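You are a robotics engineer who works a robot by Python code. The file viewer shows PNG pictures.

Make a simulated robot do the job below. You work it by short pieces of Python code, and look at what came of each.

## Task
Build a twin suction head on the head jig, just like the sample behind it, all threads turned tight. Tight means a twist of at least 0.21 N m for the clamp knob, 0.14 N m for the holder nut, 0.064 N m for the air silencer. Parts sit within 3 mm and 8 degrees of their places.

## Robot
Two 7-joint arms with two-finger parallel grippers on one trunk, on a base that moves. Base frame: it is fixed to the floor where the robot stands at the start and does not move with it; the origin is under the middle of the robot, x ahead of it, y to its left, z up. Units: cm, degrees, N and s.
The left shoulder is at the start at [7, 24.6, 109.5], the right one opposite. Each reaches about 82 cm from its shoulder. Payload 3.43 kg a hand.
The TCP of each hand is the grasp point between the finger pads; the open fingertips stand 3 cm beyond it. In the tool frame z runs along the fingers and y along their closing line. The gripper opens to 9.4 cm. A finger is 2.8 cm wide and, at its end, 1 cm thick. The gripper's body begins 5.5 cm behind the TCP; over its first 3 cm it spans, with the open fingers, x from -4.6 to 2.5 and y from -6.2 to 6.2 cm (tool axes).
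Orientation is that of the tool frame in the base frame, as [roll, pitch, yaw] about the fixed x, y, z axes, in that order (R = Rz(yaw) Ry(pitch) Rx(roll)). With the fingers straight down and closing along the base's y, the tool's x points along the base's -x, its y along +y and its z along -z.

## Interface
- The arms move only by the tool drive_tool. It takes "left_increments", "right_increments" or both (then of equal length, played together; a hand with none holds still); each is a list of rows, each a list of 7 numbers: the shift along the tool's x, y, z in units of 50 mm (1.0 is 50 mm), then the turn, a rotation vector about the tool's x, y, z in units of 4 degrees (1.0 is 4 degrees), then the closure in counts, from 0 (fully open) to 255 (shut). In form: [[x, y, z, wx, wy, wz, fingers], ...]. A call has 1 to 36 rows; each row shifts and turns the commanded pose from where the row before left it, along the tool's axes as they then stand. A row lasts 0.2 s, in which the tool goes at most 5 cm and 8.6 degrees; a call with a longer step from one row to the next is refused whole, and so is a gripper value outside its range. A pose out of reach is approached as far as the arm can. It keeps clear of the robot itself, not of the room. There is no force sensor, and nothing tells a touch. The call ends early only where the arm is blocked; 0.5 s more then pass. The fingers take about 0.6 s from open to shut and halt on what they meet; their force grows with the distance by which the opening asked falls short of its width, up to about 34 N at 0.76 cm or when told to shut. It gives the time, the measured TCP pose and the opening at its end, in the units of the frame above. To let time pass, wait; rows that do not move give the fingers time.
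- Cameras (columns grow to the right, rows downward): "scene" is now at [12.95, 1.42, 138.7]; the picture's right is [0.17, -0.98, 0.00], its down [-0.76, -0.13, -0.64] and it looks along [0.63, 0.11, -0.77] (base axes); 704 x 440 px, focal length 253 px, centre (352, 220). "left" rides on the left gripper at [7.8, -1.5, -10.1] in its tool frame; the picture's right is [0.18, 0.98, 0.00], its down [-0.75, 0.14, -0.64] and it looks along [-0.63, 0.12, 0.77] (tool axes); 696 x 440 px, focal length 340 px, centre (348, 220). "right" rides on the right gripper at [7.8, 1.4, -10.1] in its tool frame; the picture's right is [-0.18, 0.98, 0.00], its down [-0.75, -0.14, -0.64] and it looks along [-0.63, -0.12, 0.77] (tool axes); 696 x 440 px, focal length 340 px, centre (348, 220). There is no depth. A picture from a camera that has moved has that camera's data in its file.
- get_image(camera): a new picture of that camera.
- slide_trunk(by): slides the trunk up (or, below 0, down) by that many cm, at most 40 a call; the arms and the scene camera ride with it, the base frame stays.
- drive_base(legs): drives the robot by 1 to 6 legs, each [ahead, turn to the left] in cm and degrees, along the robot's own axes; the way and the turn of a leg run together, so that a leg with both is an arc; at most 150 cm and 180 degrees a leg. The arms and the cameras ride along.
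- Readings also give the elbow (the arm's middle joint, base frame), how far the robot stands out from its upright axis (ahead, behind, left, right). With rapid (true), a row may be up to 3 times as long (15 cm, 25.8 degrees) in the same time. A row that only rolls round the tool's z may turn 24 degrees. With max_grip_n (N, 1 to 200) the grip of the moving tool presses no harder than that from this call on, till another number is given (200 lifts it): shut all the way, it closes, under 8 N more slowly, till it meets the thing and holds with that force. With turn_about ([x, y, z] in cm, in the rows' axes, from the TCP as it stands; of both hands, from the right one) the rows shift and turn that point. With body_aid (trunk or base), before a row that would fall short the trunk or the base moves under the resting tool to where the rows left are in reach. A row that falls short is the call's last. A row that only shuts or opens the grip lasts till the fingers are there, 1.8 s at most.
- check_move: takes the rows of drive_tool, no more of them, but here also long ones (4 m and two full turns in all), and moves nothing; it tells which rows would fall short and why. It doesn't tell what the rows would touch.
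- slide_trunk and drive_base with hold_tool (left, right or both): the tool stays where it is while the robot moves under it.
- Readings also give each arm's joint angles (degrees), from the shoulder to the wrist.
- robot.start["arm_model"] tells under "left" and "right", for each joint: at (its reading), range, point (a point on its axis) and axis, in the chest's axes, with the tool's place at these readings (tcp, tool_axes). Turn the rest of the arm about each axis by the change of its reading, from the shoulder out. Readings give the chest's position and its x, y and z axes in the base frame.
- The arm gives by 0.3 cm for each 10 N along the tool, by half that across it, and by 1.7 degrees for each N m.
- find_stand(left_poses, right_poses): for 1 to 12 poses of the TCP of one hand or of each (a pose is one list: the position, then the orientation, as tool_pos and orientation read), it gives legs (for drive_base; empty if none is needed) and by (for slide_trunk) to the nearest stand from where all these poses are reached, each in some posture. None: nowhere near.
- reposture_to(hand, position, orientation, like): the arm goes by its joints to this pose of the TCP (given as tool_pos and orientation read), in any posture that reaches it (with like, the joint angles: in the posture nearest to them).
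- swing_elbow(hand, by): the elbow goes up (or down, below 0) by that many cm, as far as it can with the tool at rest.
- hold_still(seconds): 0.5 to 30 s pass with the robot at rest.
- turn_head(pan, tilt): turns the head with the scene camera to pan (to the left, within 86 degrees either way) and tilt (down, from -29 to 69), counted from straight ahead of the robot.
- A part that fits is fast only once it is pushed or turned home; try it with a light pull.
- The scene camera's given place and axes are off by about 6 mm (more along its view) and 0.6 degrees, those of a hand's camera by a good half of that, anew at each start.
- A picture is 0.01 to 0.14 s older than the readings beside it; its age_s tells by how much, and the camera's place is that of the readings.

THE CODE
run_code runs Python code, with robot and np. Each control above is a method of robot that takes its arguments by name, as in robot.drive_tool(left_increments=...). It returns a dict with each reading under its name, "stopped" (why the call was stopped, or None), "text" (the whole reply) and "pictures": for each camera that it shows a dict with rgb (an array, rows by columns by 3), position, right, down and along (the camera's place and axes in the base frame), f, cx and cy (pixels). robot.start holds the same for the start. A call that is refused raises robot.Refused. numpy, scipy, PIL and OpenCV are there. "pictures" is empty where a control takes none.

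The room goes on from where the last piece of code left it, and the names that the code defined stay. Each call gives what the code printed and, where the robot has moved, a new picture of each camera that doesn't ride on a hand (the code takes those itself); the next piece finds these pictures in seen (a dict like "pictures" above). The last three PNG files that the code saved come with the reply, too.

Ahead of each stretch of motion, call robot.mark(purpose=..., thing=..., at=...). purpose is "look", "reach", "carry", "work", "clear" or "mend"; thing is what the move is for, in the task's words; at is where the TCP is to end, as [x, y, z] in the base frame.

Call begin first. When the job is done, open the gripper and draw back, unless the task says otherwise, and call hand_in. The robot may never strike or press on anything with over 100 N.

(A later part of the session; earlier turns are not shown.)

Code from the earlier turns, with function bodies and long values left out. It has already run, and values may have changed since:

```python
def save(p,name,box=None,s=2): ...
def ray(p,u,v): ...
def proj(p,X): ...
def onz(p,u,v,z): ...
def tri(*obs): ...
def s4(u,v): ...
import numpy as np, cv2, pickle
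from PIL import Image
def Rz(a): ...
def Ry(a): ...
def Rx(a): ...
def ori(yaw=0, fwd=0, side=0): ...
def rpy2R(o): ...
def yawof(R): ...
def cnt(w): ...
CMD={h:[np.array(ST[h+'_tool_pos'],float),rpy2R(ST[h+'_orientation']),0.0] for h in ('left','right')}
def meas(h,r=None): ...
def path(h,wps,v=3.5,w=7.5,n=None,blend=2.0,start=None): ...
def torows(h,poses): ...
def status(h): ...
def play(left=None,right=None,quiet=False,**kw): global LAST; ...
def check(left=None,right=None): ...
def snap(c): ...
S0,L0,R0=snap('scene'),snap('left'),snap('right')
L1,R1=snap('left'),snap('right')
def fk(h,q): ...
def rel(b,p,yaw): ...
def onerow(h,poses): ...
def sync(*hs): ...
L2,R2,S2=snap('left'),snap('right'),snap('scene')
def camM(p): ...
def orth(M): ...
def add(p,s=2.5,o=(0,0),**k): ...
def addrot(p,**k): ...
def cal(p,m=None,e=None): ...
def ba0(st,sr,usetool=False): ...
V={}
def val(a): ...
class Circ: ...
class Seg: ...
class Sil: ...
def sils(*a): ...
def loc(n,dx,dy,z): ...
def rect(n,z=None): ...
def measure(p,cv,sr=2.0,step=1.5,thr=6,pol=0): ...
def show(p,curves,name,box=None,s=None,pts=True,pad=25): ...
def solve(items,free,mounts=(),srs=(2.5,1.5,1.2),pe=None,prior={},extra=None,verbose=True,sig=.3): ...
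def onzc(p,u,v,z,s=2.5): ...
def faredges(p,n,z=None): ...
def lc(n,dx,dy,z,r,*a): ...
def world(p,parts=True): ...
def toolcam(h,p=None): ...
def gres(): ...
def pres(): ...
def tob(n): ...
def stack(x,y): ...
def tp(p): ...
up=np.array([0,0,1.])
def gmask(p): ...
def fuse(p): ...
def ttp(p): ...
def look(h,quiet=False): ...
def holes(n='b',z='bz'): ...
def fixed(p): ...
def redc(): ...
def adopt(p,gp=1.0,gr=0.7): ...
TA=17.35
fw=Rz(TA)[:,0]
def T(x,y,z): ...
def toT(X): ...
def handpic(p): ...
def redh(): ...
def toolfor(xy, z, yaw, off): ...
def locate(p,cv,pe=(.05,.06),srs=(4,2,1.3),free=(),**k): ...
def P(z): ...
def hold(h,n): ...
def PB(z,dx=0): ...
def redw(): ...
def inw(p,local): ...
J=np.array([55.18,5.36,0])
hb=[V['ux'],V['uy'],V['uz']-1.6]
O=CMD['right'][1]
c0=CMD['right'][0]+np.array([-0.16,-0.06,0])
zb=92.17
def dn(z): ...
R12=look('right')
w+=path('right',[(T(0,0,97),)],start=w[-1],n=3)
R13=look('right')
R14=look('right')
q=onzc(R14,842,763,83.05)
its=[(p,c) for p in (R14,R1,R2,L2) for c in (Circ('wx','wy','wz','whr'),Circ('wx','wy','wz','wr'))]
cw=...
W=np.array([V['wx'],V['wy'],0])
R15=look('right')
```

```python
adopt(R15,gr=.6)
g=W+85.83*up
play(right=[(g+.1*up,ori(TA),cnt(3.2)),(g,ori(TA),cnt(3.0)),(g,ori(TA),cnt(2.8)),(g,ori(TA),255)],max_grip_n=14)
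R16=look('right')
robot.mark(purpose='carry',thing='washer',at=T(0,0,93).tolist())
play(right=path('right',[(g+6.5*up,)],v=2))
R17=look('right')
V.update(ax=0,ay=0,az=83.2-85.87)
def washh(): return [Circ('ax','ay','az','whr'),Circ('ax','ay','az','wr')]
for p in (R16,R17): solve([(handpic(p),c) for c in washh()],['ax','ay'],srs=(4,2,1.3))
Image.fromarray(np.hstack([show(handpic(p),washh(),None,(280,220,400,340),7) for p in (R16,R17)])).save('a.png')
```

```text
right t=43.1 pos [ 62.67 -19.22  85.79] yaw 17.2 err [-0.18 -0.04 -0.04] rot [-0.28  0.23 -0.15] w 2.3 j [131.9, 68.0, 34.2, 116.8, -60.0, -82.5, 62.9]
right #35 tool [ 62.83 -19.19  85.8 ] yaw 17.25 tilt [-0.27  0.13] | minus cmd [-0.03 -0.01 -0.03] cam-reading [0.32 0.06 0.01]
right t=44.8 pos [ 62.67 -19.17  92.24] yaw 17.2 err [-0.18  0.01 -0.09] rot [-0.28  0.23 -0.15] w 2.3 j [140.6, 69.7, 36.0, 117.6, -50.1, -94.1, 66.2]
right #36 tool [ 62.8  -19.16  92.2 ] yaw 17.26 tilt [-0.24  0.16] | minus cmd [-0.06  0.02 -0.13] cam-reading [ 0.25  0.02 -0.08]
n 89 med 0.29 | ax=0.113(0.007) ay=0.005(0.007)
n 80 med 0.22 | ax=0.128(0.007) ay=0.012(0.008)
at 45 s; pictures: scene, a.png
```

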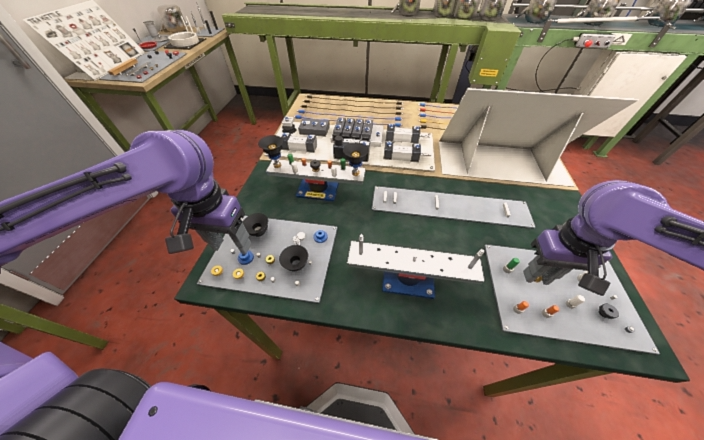

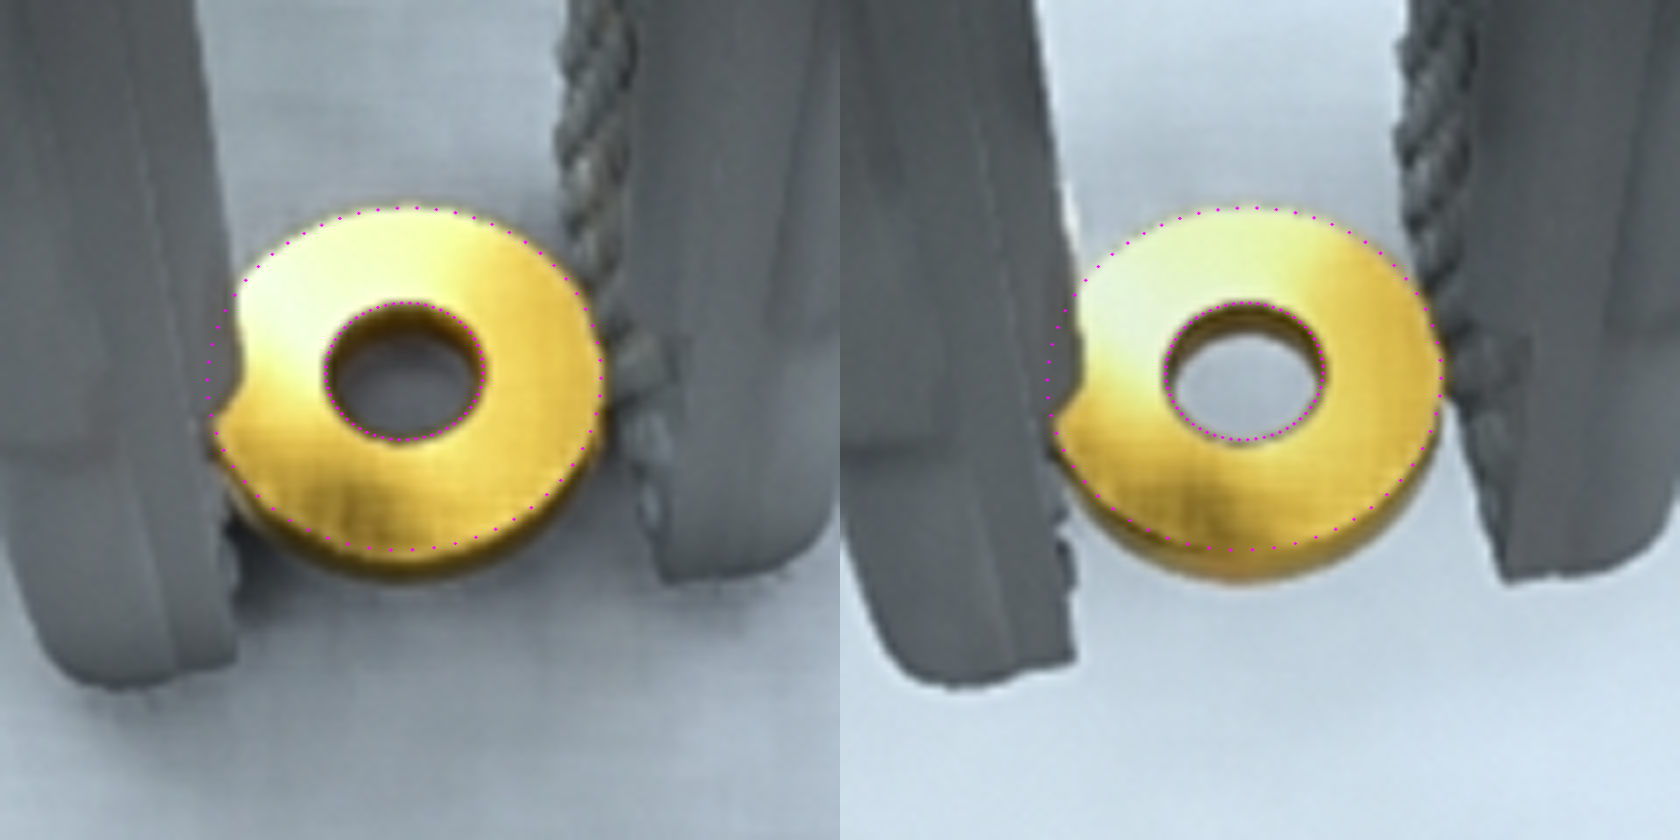

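```python
V['az']=-2.61; solve([(handpic(R17),c) for c in washh()],['ax','ay'])
def barw(p): return holes()[1:]+rect('b')[0:1]+rect('b')[2:3]
play(right=path('right',[(T(-5,-17,96),ori(TA)),(T(-5,-7,96),),(toolfor(J,95.0,TA,(V['ax'],V['ay'])),)],v=3))
R18=look('right')
locate(R18,barw(R18))
solve([(handpic(R18),c) for c in washh()],['ax','ay'])
print('washer',inw(R18,[V['ax'],V['ay'],V['az']-.3]),J)
_=show(R18,barw(R18)+[Circ('stx','sty','stz','str_')],'a.png',(120,170,600,400),3.5)
```

```text
n 80 med 0.23 | ax=0.092(0.006) ay=0.018(0.008)
right t=48.0 pos [55.07  5.09 95.07] yaw 17.3 err [-0.03 -0.23  0.07] rot [ 0.07  0.13 -0.05] w 2.3 j [130.4, 26.1, 55.0, 111.4, -37.1, -78.2, 88.4]
right #37 tool [55.1   5.12 94.96] yaw 17.34 tilt [0.09 0.12] | minus cmd [ 0.01 -0.2  -0.04] cam-reading [ 0.07  0.06 -0.21]
n 262 med 0.15 | 
e [-0.04  0.03  0.03  0.03  0.01 -0.02] sd [0.15 0.17 0.13 0.47 0.54 0.29] tool [55.06  5.15 94.99]
n 78 med 0.17 | ax=0.093(0.006) ay=0.020(0.007)
washer [55.14  5.2  92.08] [55.18  5.36  0.  ]
a.png box (120, 170, 600, 400) s 3.5
at 48 s; pictures: scene, a.png
```

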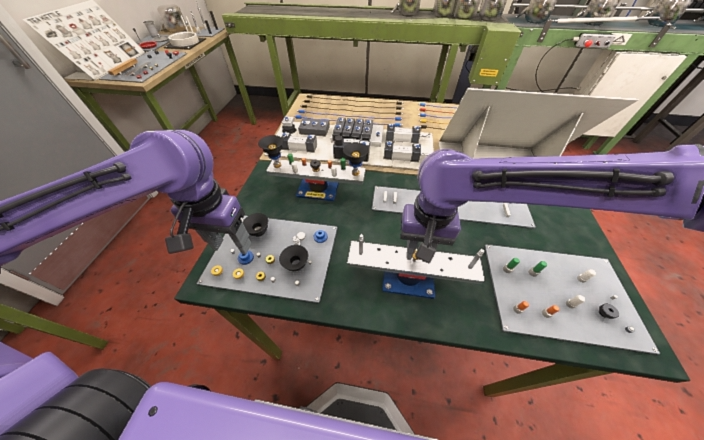

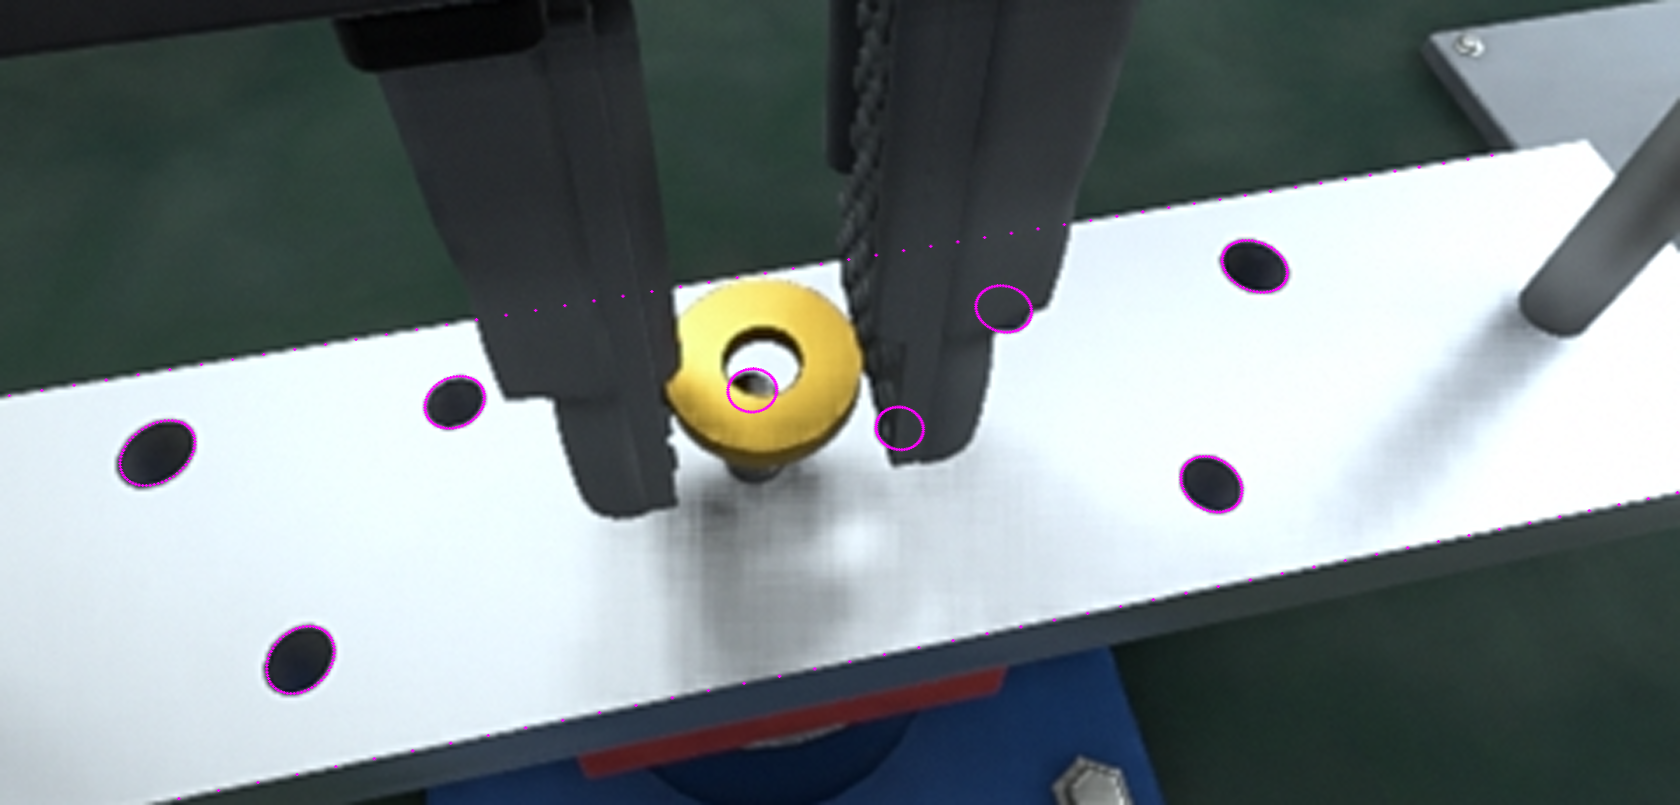

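```python
LOG=[]
def shift(h,d,n=2,g=None,**kw):
    c=CMD[h]; play(**{h:[(c[0]+np.array(d,float)*(k+1)/n,c[1],c[2] if g is None else g) for k in range(n)]},quiet=True,**kw)
wl_=[V['ax'],V['ay'],V['az']-.3]
shift('right',J+91.75*up-inw(R18,wl_))
R19=look('right'); locate(R19,barw(R19)); e=J+91.75*up-inw(R19,wl_); print('left to go',e)
if np.hypot(*e[:2])<.11:
    c=CMD['right'][0]+[e[0],e[1],0]; z0=inw(R19,wl_)[2]; O=CMD['right'][1]
    play(right=[(c+(z-z0)*up,O,255) for z in (91.6,91.3,90.9,90.5,90.15,89.95)])
    R20=look('right'); locate(R20,barw(R20)); print(inw(R20,wl_))
    _=show(R20,barw(R20)+[Circ('stx','sty','stz','str_')],'a.png',(220,170,500,360),5)
```

```text
right #38 tool [55.14  5.34 94.6 ] yaw 17.22 tilt [0.06 0.16] | minus cmd [-0.   -0.13 -0.07] cam-reading [0.21 0.03 0.04]
n 265 med 0.20 | 
e [-0.05 -0.08  0.01 -0.04 -0.    0.05] sd [0.14 0.17 0.13 0.47 0.54 0.3 ] tool [55.08  5.27 94.61]
left to go [0.02 0.05 0.05]
right t=50.3 pos [55.    5.42 92.92] yaw 17.2 err [-0.16 -0.1  -0.  ] rot [ 0.04  0.22 -0.15] w 2.3 j [128.5, 24.7, 53.6, 111.5, -40.0, -75.0, 88.4]
right #39 tool [55.07  5.41 92.85] yaw 17.24 tilt [-0.    0.13] | minus cmd [-0.09 -0.11 -0.08] cam-reading [ 0.13 -0.02 -0.15]
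n 264 med 0.21 | 
e [-0.04 -0.02  0.05 -0.01 -0.02  0.04] sd [0.13 0.16 0.12 0.46 0.53 0.31] tool [55.02  5.39 92.9 ]
[55.1   5.44 89.99]
a.png box (220, 170, 500, 360) s 5
at 50 s; pictures: scene, a.png
```

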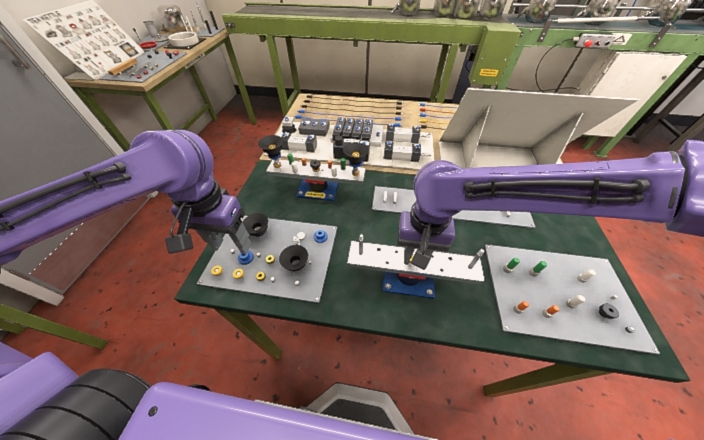

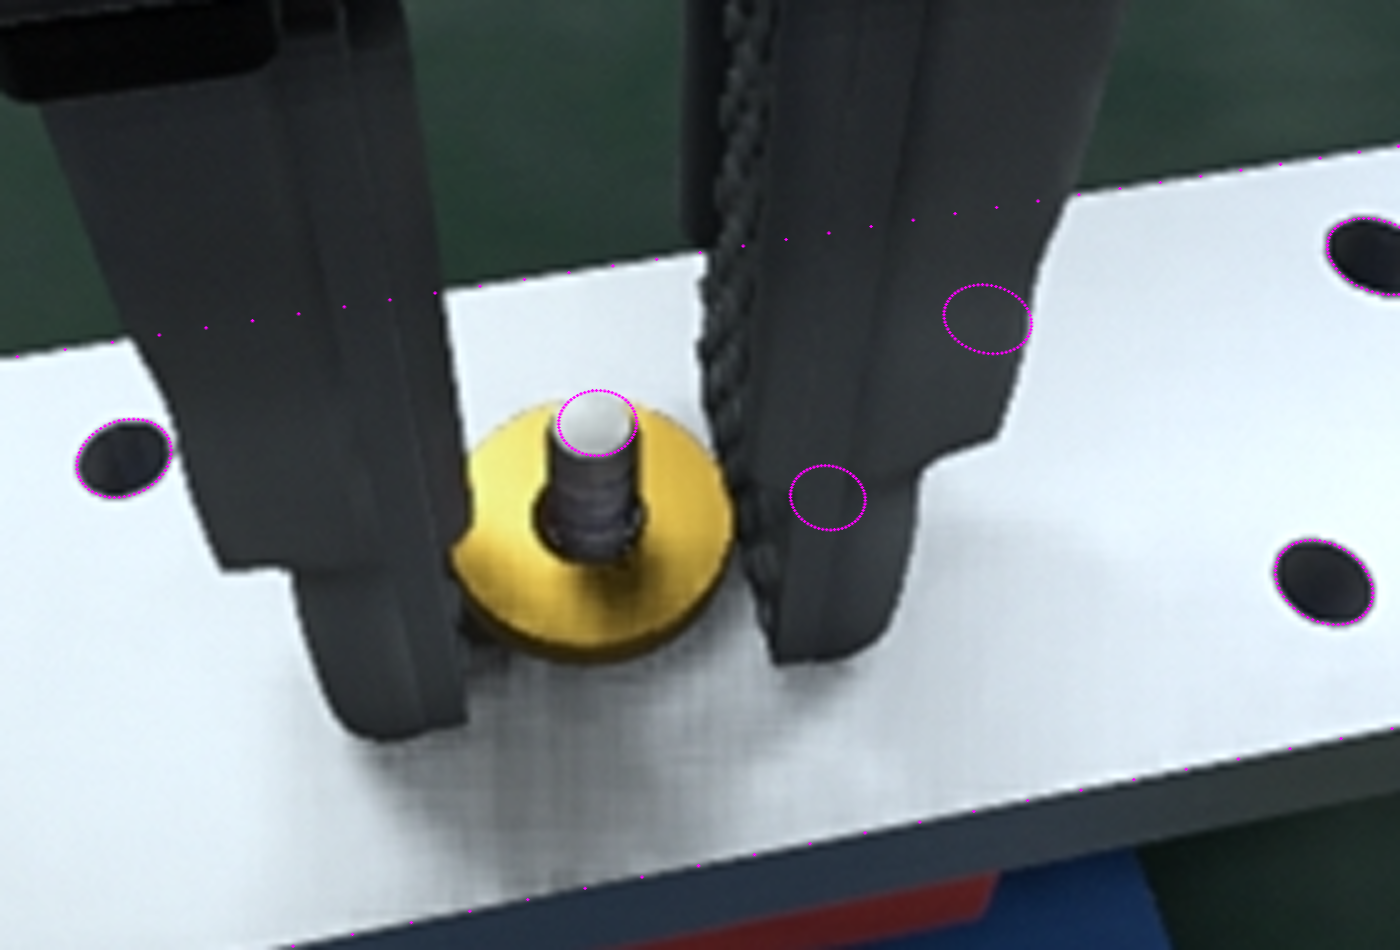

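```python
def t2(*o): 
    X,r=tri(*[(cal(p),u/2.5,v/2.5) for p,u,v in o]); print(X,toT(X),r); return X
kn=t2((R14,1652,717),(R1,1330,813))
V.update(kx=kn[0],ky=kn[1],kz=kn[2],khr=.42,kr=1.42)
solve([(p,c) for p in (R14,R1) for c in (Circ('kx','ky','kz','khr'),Circ('kx','ky','kz','kr',-100,100))],['kx','ky','kz','khr','kr'])
w1=t2((R14,1371,683),(R1,1142,803)); w2=t2((R14,1395,417),(R0,696*2.5-509*1.25,440*2.5-548*1.25))
pg1=t2((R14,1617,573),(R1,1340,701)); pg2=onzc(R1,1467,889,83.9); print(pg2,toT(pg2))
o1=t2((R14,780,989),(R1,774,1012),(R2,812,777)); o2=t2((R14,1143,907),(R1,989,956),(R2,902,947)); g1=t2((R14,719,474),(R1,722,675),(R2,1062,637)); g2=t2((R1,898,639),(R2,1178,776))
V.update(skz=92.4,skr=1.55,skb=91.2,skn=.8,swz=90.1)
sx,sy=V['sx'],V['sy']
solve([(L1,c) for c in (Circ(sx,sy,'skz','khr'),Circ(sx,sy,'skz','kr',-70,70),Circ(sx,sy,'skb','skr',40,80),Circ(sx,sy,'skb','skr',-80,-40))]+[(L1,c) for c in sils(sx,sy,91.4,92.1,'skr')[:1]+sils(sx,sy,90.4,90.8,'skn')],['skz','skr','skb','skn'],srs=(3,2,1.3))
_=show(L1,[Circ(sx,sy,'skz','khr'),Circ(sx,sy,'skz','kr'),Circ(sx,sy,'skb','skr',-90,90),Circ(sx,sy,'swz','skn',-90,90),Circ(sx,sy,'swz','wr',-90,90),Circ(sx,sy,'sz','wr',-90,90)],'a.png',(330,310,420,390),12)
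```

```text
[ 64.83 -35.91  85.06] [ -3.1  -42.27  85.06] [array([-0., -0.]), array([0., 0.])]
n 150 med 0.12 | kx=64.843(0.021) ky=-35.954(0.029) kz=85.015(0.033) khr=0.462(0.007) kr=1.415(0.008)
[ 64.15 -29.51  86.38] [ -1.83 -35.96  86.38] [array([-0.2, -0.2]), array([0.1, 0.1])]
[ 70.37 -30.96  87.92] [  3.67 -39.2   87.92] [array([-0., -0.]), array([0., 0.])]
[ 69.74 -38.05  83.95] [  0.95 -45.77  83.95] [array([0.3, 0.3]), array([-0.2, -0.2])]
[ 63.09 -40.18  83.9 ] [ -6.03 -45.83  83.9 ]
[ 57.53 -19.    86.69] [ -5.02 -23.95  86.69] [array([-0.1, -2.4]), array([-0. ,  1.2]), array([-0.1,  0.2])]
[ 59.31 -24.62  86.66] [ -5.   -29.85  86.66] [array([ 0.5, -0.9]), array([-0.4,  0.7]), array([0.2, 0.1])]
[ 66.87 -16.12  87.96] [  4.75 -23.99  87.96] [array([-0.2, -0.3]), array([0. , 0.3]), array([0.1, 0.1])]
[ 68.69 -21.71  87.9 ] [  4.83 -29.87  87.9 ] [array([0. , 0.1]), array([ 0.1, -0.1])]
n 56 med 0.21 | skz=92.194(0.011) skr=1.550(0.008) skb=91.399(0.014) skn=0.800(10.000)
a.png box (330, 310, 420, 390) s 12
at 50 s; pictures: a.png
```

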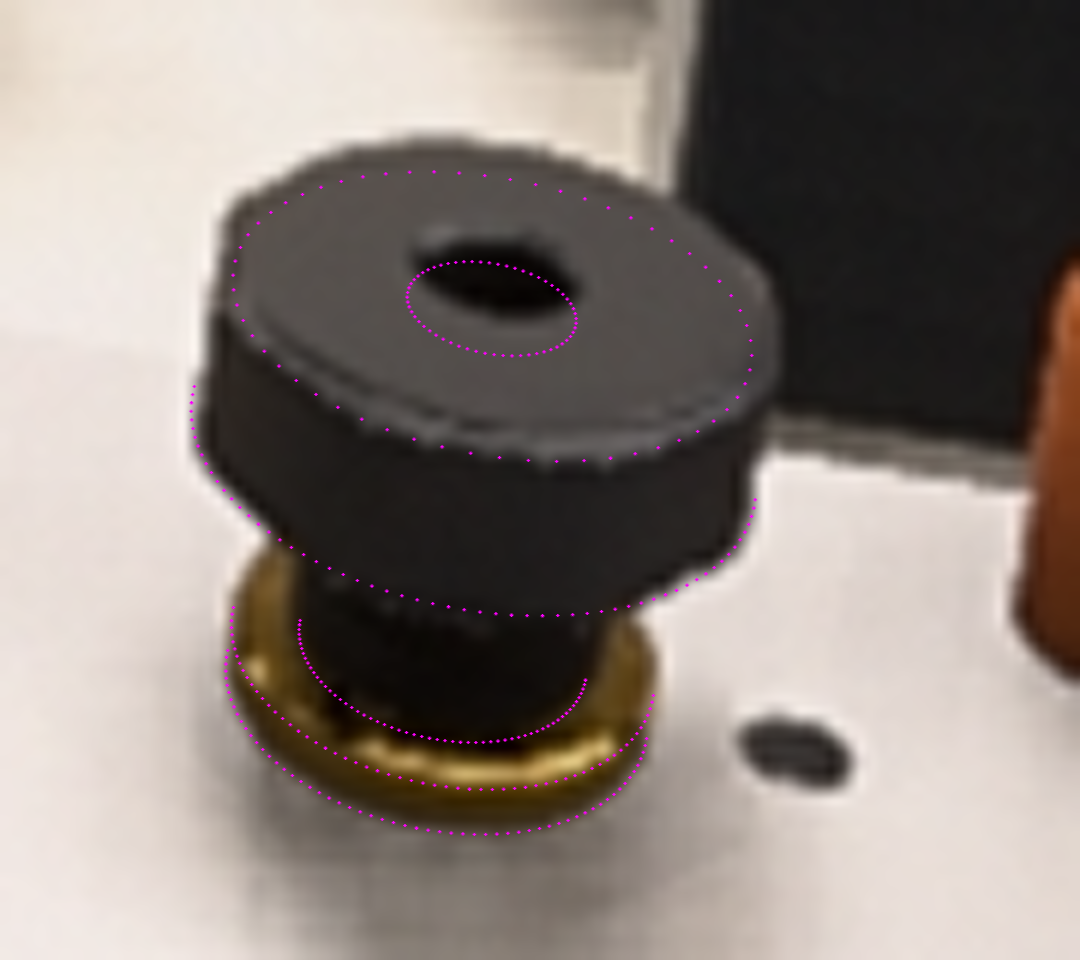

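```python
c=CMD['right'][0].copy(); O=CMD['right'][1]
robot.mark(purpose='clear',thing='washer',at=T(0,0,96).tolist())
w=[(c-.05*up,O,cnt(3.3)),(c,O,cnt(3.5))]; w+=path('right',[(c+3.3*up,)],start=w[-1],n=2)
play(right=w,max_grip_n=25)
R21=look('right')
K=np.array([V['kx'],V['ky'],0]); yk=TA+105
robot.mark(purpose='reach',thing='clamp knob',at=(K+87.1*up).tolist())
adopt(R21,.7,.5)
play(right=path('right',[(T(-5.5,-7,97.5),ori(TA+15)),(T(-6,-18,97),ori(TA+40),cnt(4.4)),(K+93*up,ori(yk-8)),(K+88.6*up,ori(yk))],v=3.5,w=7.8))
R22=look('right')
def knobc(n='k'): return [Circ(n+'x',n+'y',n+'z','khr'),Circ(n+'x',n+'y',n+'z','kr',-100,100)]
solve([(p,c) for p in (R14,R1,R22) for c in knobc()]+[(R22,c) for c in faredges(R22,'rt')],['kx','ky','kz','khr','kr'],pe=(.04,.06),srs=(4,2,1.3))
show(R21,[Circ(*J[:2],90.1,'wr'),Circ('stx','sty','stz','str_')],'b.png',(220,200,500,400),4)
_=show(R22,knobc(),'a.png',(170,150,520,440),4)
```

```text
right t=52.1 pos [55.08  5.52 96.27] yaw 17.3 err [-0.08  0.    0.05] rot [ 0.    0.   -0.05] w 3.48 j [131.3, 26.1, 56.1, 110.6, -35.1, -80.3, 88.8]
right #40 tool [55.04  5.5  96.3 ] yaw 17.27 tilt [ 0.02 -0.06] | minus cmd [-0.12 -0.02  0.07] cam-reading [-0.08 -0.05  0.06]
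right t=56.0 pos [ 64.81 -35.79  88.56] yaw 122.3 err [-0.03  0.16 -0.04] rot [-0.19  0.12 -0.05] w 4.39 j [141.5, 97.3, 38.7, 106.8, -58.9, -112.1, -57.3]
right #41 tool [ 64.81 -35.85  88.57] yaw 122.31 tilt [-0.2   0.13] | minus cmd [-0.03  0.1  -0.03] cam-reading [ 0.01 -0.12  0.01]
n 274 med 0.20 | kx=64.876(0.015) ky=-36.014(0.030) kz=85.055(0.042) khr=0.436(0.005) kr=1.508(0.007)
b.png box (220, 200, 500, 400) s 4
a.png box (170, 150, 520, 440) s 4
at 56 s; pictures: scene, b.png, a.png
```

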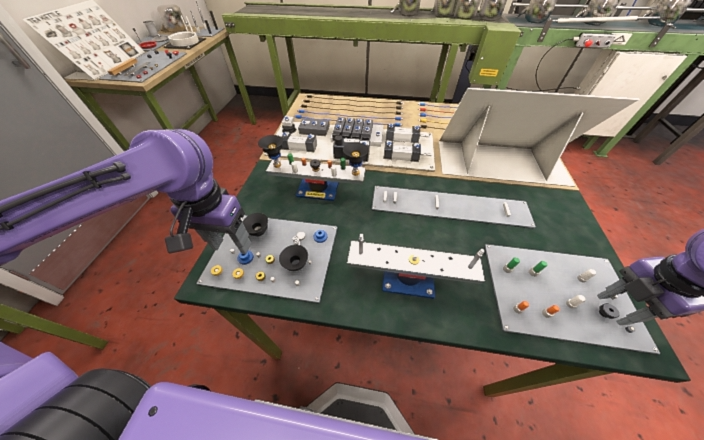

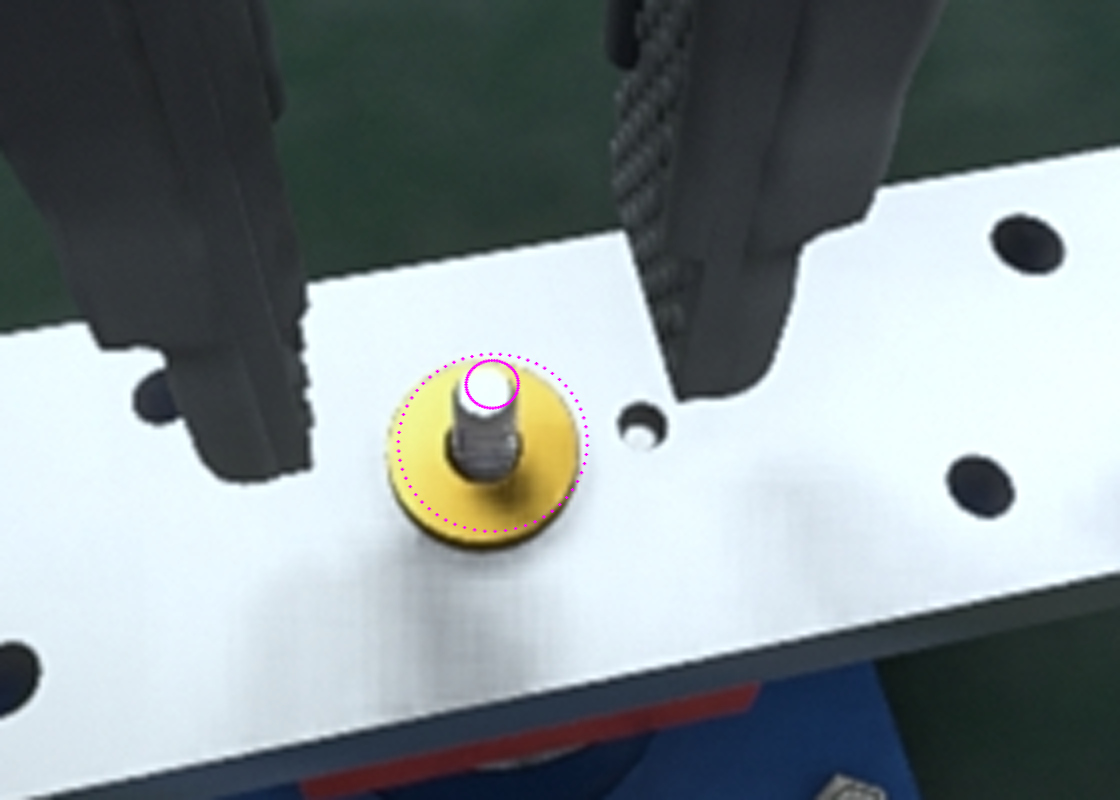

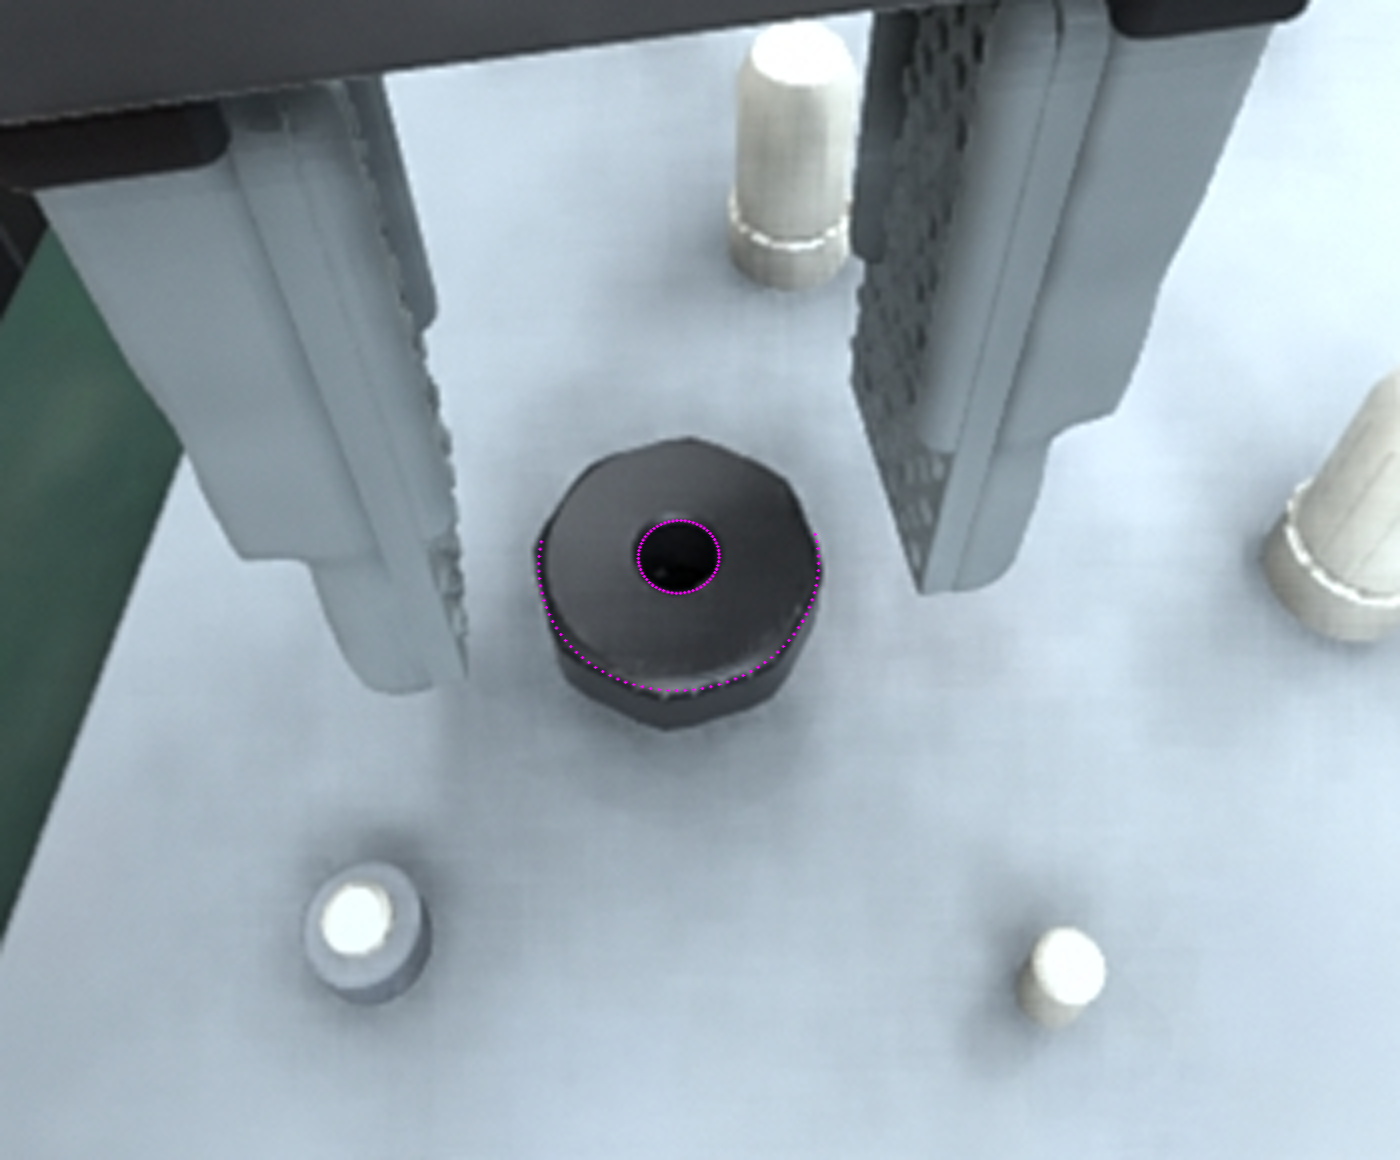

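```python
def poly(n,N,R,z,ks=None,t0=.12,t1=.88):
    c=[loc(n,(lambda k=k:val(R)*np.cos(2*np.pi*(k-.5)/N)),(lambda k=k:val(R)*np.sin(2*np.pi*(k-.5)/N)),z) for k in range(N)]
    return [Seg(c[k%N],c[(k+1)%N],t0,t1) for k in (range(N) if ks is None else ks)]   # side k faces the angle n+'a' + k*360/N
def outline(p,n,N,R,zt,zb):
    c=cal(p)['position']; out=[]
    for k in range(N):
        a=np.radians(V[n+'a']+k*360/N); nr=np.array([np.cos(a),np.sin(a)]); d=(c[:2]-[V[n+'x'],V[n+'y']])@nr-val(R)*np.cos(np.pi/N)
        out+=poly(n,N,R,zb if d>0 else zt,[k])
    return out
for u,v,z in ((685,437,84.95),(785,470,84.95),(590,462,84.95),(665,730,84.05),(560,675,84.05)):
    q=onz(cal(R22),170+u/4,150+v/4,z)-[V['kx'],V['ky'],0]; print(np.hypot(*q[:2]),(np.degrees(np.arctan2(q[1],q[0]))+22.5)%45)
V.update(ka=yk+22.5-8,kR=1.62,kzt=84.95,kzb=84.05)
solve([(p,c) for p in (R22,R14,R1) for c in outline(p,'k',8,'kR','kzt','kzb')],['kx','ky','ka','kR','kzt','kzb'],srs=(3,2,1.3))
_=show(R22,outline(R22,'k',8,'kR','kzt','kzb')+knobc()[:1],'a.png',(290,240,390,345),9)
```

```text
1.5932109764158893 42.052069916304674
1.6517804041959998 42.579035130176706
1.6287869751061055 38.25503988879086
1.5271978048684691 38.292240791399294
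1.5900966145006525 33.42035807599042
n 248 med 0.33 | kx=64.854(0.003) ky=-35.965(0.003) ka=129.420(0.379) kR=1.624(0.003) kzt=84.909(0.006) kzb=83.980(0.009)
a.png box (290, 240, 390, 345) s 9
at 56 s; pictures: a.png
```

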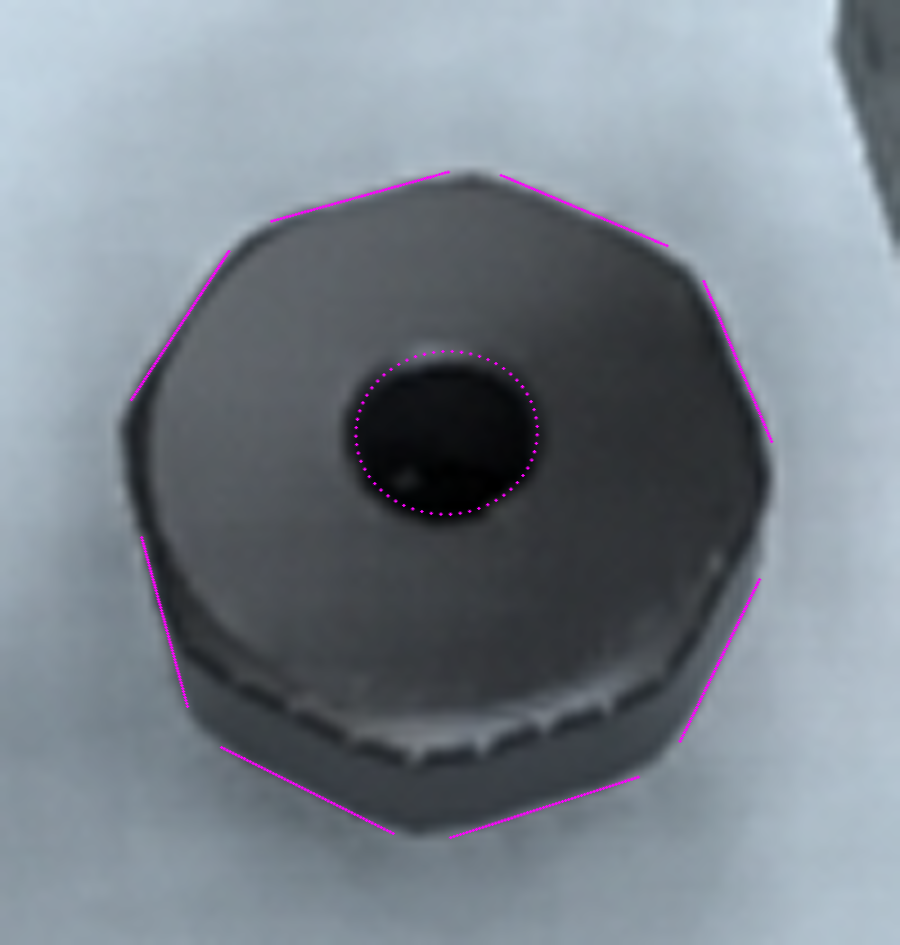

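```python
adopt(R22,1,.5); yk=129.8
K=np.array([64.86,-35.975,0])
g=K+87.0*up
w=path('right',[(g,ori(yk),cnt(3.8))],n=3)
play(right=w+[(g,ori(yk),cnt(3.4)),(g,ori(yk),255)],max_grip_n=25)
R23=look('right')
locate(R23,faredges(R23,'rt'))
V.update(nx=0,ny=0,nz=85.06-ttp(R23)[0][2],na=0); V.update(nzt=V['nz']-.15,nzb=V['nz']-1.08)
def knobh(p): return outline(handpic(p),'n',8,'kR','nzt','nzb')
cv=knobh(R23); cv=[cv[k] for k in (0,1,3,4,5,7)]
solve([(handpic(R23),c) for c in cv],['nx','ny','na'],srs=(4,2,1.3))
_=show(handpic(R23),cv+knobc('n')[:1],'a.png',(270,195,420,345),6)
ys=265
w=path('right',[(g+8*up,ori(yk+10)),(T(-6,-20,97.5),ori(yk+60)),(T(-5.5,-7,97.5),ori(ys-25)),(T(0,0,96.6),ori(ys))],v=3.2,w=7.8); print(len(w)); _=check(right=w)
```

```text
right t=58.3 pos [ 64.83 -36.16  86.97] yaw 129.7 err [-0.03 -0.18 -0.03] rot [-0.13  0.15 -0.1 ] w 3.08 j [141.2, 97.3, 36.5, 106.2, -61.4, -108.7, -66.9]
right #42 tool [ 64.87 -36.11  86.9 ] yaw 129.69 tilt [-0.08  0.18] | minus cmd [ 0.01 -0.14 -0.1 ] cam-reading [ 0.09  0.09 -0.14]
n 57 med 0.07 | 
e [-0.03 -0.01  0.03 -0.02  0.01  0.03] sd [0.26 0.48 0.13 0.51 0.55 0.5 ] tool [ 64.84 -36.13  86.93]
n 82 med 0.21 | nx=0.037(0.003) ny=0.021(0.005) na=-0.202(0.625)
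a.png box (270, 195, 420, 345) s 6
22
every row is in reach
at 58 s; pictures: scene, a.png
```

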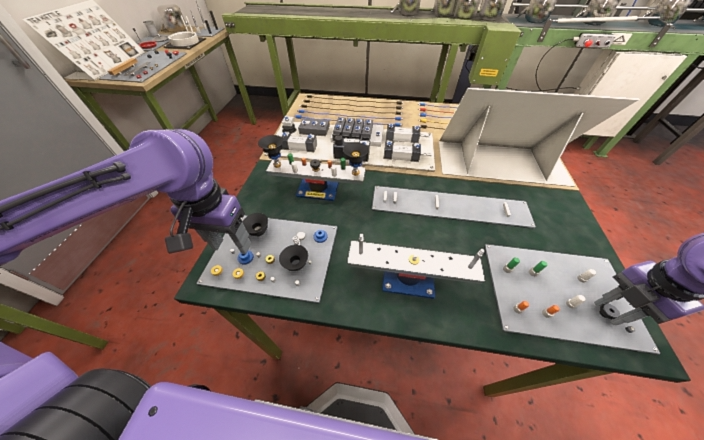

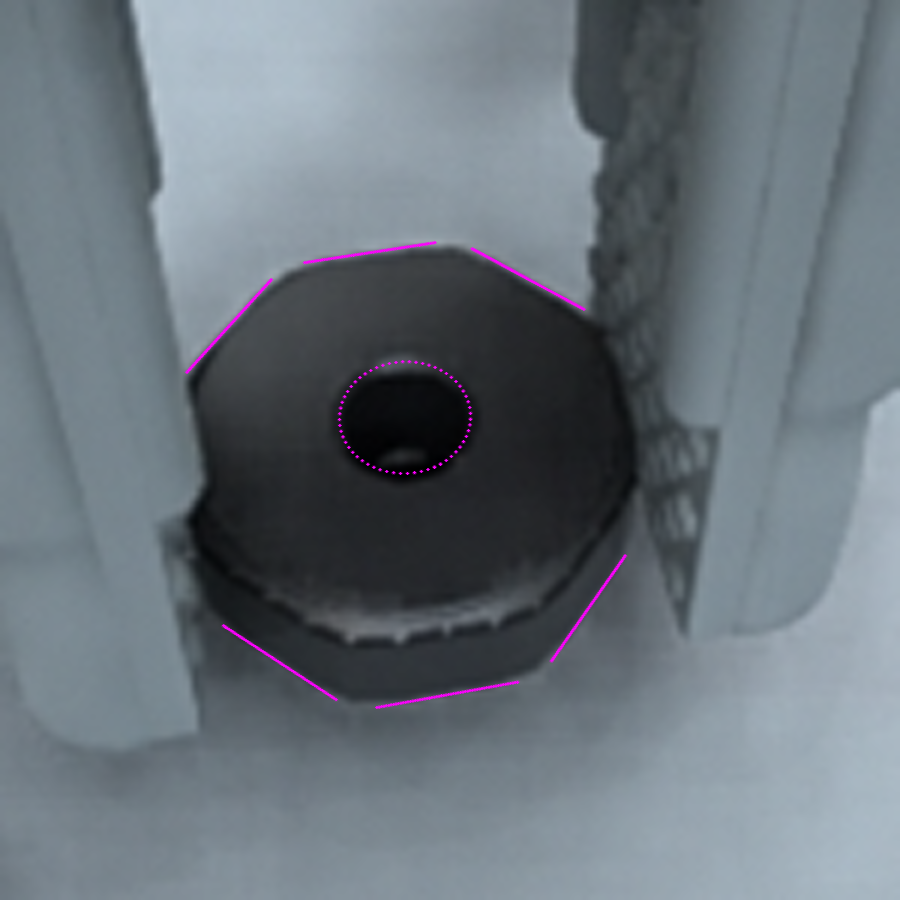

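```python
nb=[V['nx'],V['ny'],82.8-86.93]
robot.mark(purpose='carry',thing='clamp knob',at=T(0,0,96.2).tolist())
w=path('right',[(g+8*up,ori(yk+12)),(T(-6,-20,97.8),ori(yk+60)),(T(-5.7,-7,97.8),ori(ys-25)),(toolfor(J,96.2,ys,nb),ori(ys))],v=3.2,w=7.6)
r=play(right=w); print(r['text'])
R24=look('right'); locate(R24,barw(R24))
cv=knobh(R24); cv=[cv[k] for k in (0,1,3,4,5,7)]
solve([(handpic(R24),c) for c in cv],['nx','ny','na'],srs=(3,2,1.3)); nb[:2]=V['nx'],V['ny']
print('knob bottom',inw(R24,nb),J)
_=show(R24,barw(R24),'a.png',(0,0,696,440),2.5)
```

```text
right t=63.4 pos [55.12  5.26 96.36] yaw -94.9 err [-0.04 -0.14  0.16] rot [-0.02 -0.2   0.1 ] w 3.08 j [115.9, 33.0, 72.1, 111.0, -42.0, -95.6, -147.1]
time_s: 63.4
left_tool_pos: [38.35, 40.12, 98.23]
left_orientation: [179.8, 0.3, -162.7]
left_gripper_width: 5.05
left_joint angles: [145.0, 82.9, 47.5, 131.8, -38.6, -116.9, 87.3]
left_elbow: [8.4, 54.58, 113.38]
right_tool_pos: [55.12, 5.26, 96.36]
right_orientation: [179.8, 0.0, 85.1]
right_gripper_width: 3.08
right_joint angles: [115.9, 33.0, 72.1, 111.0, -42.0, -95.6, -147.1]
right_elbow: [51.83, -28.14, 120.55]
right joints allow a turn about the tool's z of: [310.0, -70.0]
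trunk travel left (down, up): [-67.8, 16.2]
robot x, y, heading: [11.58, 0.32, 16.2]
stands out: [49.6, 27.2, 60.1, 44.9]
chest position: [11.56, 0.26, 109.95]
chest axes: [[0.9601, 0.2796, -0.0001], [-0.2796, 0.9601, 0.0], [0.0001, 0.0, 1.0]]
head pan, tilt: [10.0, 50.2]
right #43 tool [55.19  5.21 96.38] yaw -94.96 tilt [-0.04 -0.15] | minus cmd [ 0.03 -0.19  0.18] cam-reading [ 0.15 -0.11  0.05]
n 168 med 0.16 | 
e [-0.13 -0.05 -0.03 -0.01  0.04 -0.  ] sd [0.17 0.16 0.18 0.52 0.56 0.37] tool [55.05  5.16 96.35]
n 74 med 0.19 | nx=0.038(0.003) ny=0.018(0.005) na=-0.700(0.622)
knob bottom [55.08  5.11 92.22] [55.18  5.36  0.  ]
a.png box (0, 0, 696, 440) s 2.5
at 63 s; pictures: scene, a.png
```

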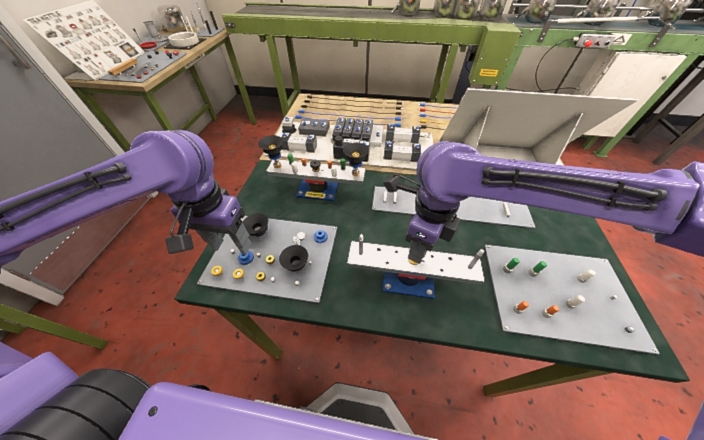

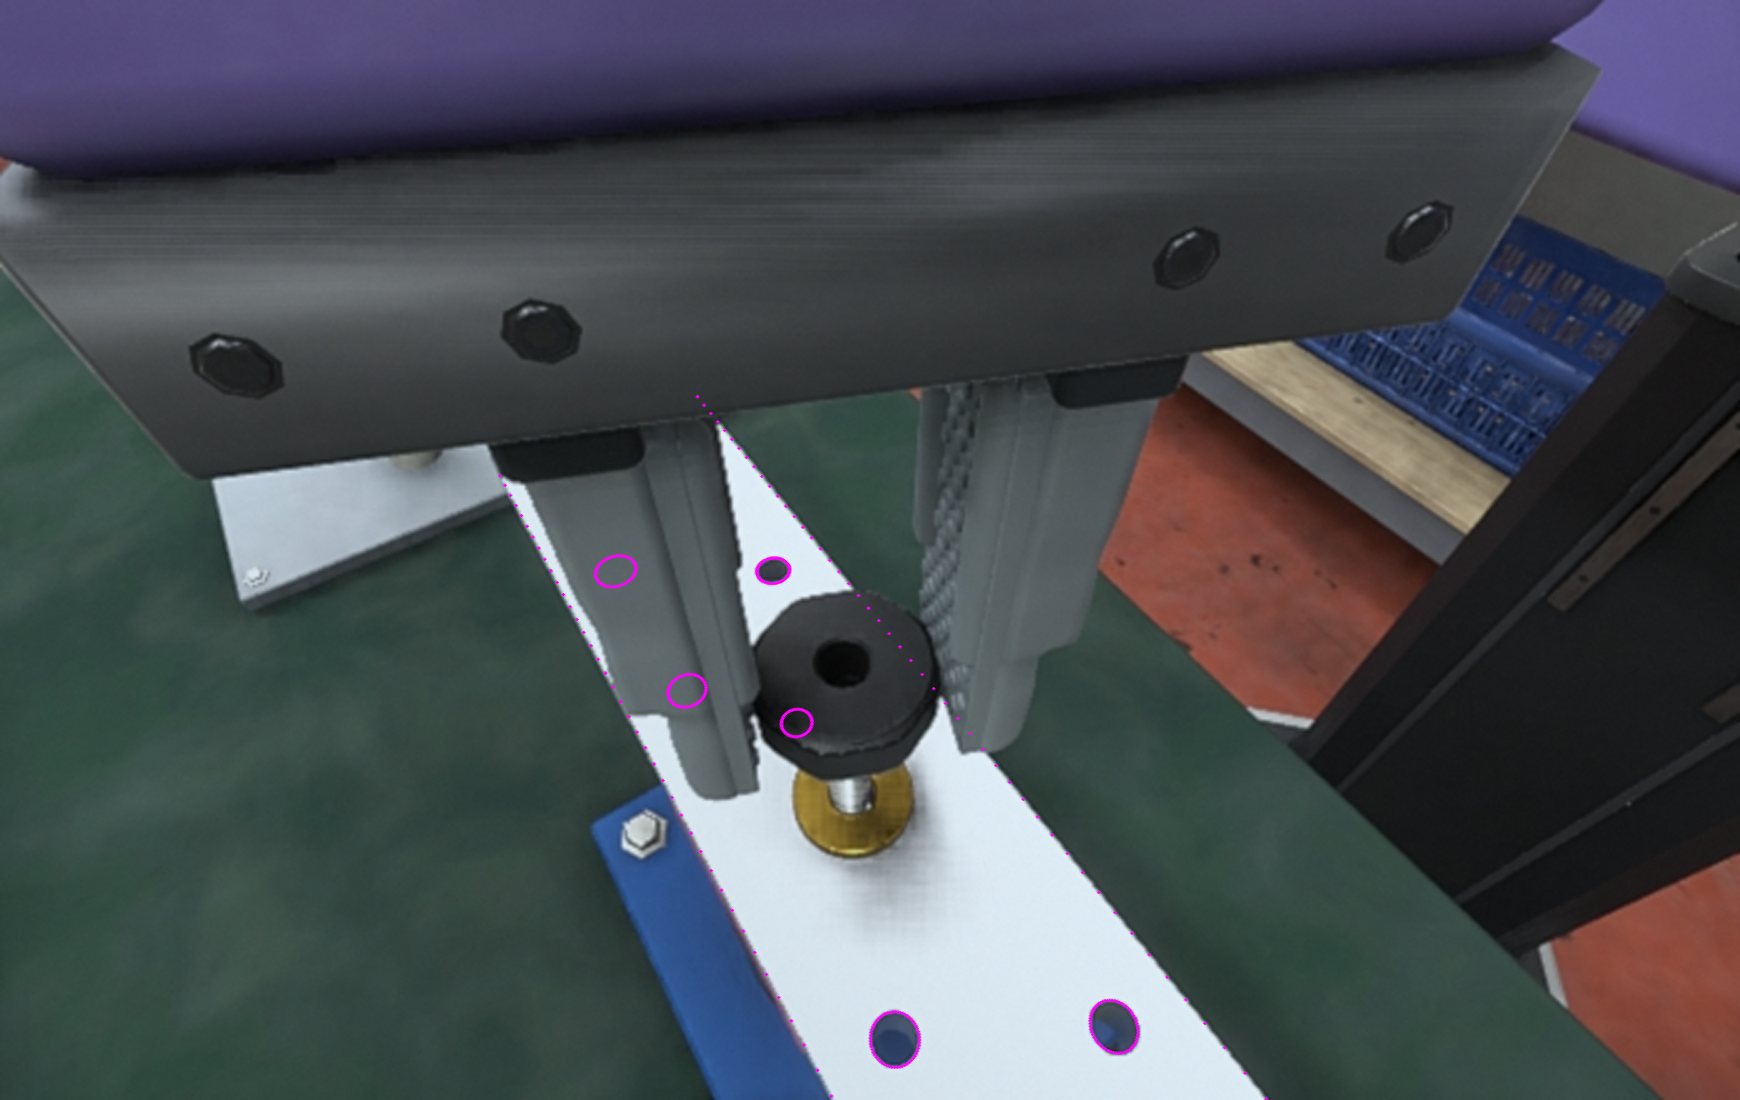

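```python
def align(h,p,local,target,cvf,tol=.06,tries=2):
    """small visual correction(s) until the held part's point is on target; returns last picture and what is left"""
    for k in range(tries):
        shift(h,target-inw(p,local))
        p=look(h,True); locate(p,cvf(p),verbose=False,srs=(3,1.3)); e=target-inw(p,local); print('left to go',e)
        if np.hypot(*e[:2])<tol: break
    return p,e
R25,e=align('right',R24,nb,J+91.8*up,barw,tol=.09)
c=CMD['right'][0]+[e[0]*.7,e[1]*.7,0]; z0=inw(R25,nb)[2]; O=CMD['right'][1]
play(right=[(c+(z-z0)*up,O,255) for z in (91.65,91.45,91.25,91.05,90.95)])
R26=look('right'); locate(R26,barw(R26)); print(inw(R26,nb))
solve([(handpic(R26),c_) for c_ in cv],['nx','ny','na'],srs=(3,2,1.3))
_=show(R26,barw(R26),'a.png',(220,190,480,440),4)
```

```text
e [-0.09 -0.07  0.01 -0.04  0.03 -0.01] sd [0.17 0.15 0.18 0.52 0.56 0.38] tool [55.15  5.54 95.92]
left to go [ 0.   -0.14  0.01]
e [-0.08 -0.06  0.   -0.03  0.03 -0.02] sd [0.16 0.15 0.18 0.52 0.56 0.37] tool [55.11  5.42 95.83]
left to go [ 0.04 -0.02  0.1 ]
right t=66.3 pos [55.22  5.39 95.2 ] yaw -94.9 err [-0.08 -0.11  0.16] rot [ 0.09 -0.11  0.1 ] w 3.08 j [114.5, 32.7, 71.5, 110.8, -44.0, -94.0, -147.4]
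right #46 tool [55.24  5.4  95.2 ] yaw -95.00 tilt [ 0.09 -0.04] | minus cmd [-0.06 -0.09  0.15] cam-reading [ 0.04  0.02 -0.01]
n 160 med 0.11 | 
e [-0.08 -0.01 -0.05 -0.    0.02 -0.  ] sd [0.16 0.15 0.17 0.52 0.56 0.38] tool [55.16  5.39 95.15]
[55.17  5.36 91.02]
n 78 med 0.24 | nx=0.025(0.004) ny=0.016(0.005) na=0.328(0.635)
a.png box (220, 190, 480, 440) s 4
at 66 s; pictures: scene, a.png
```

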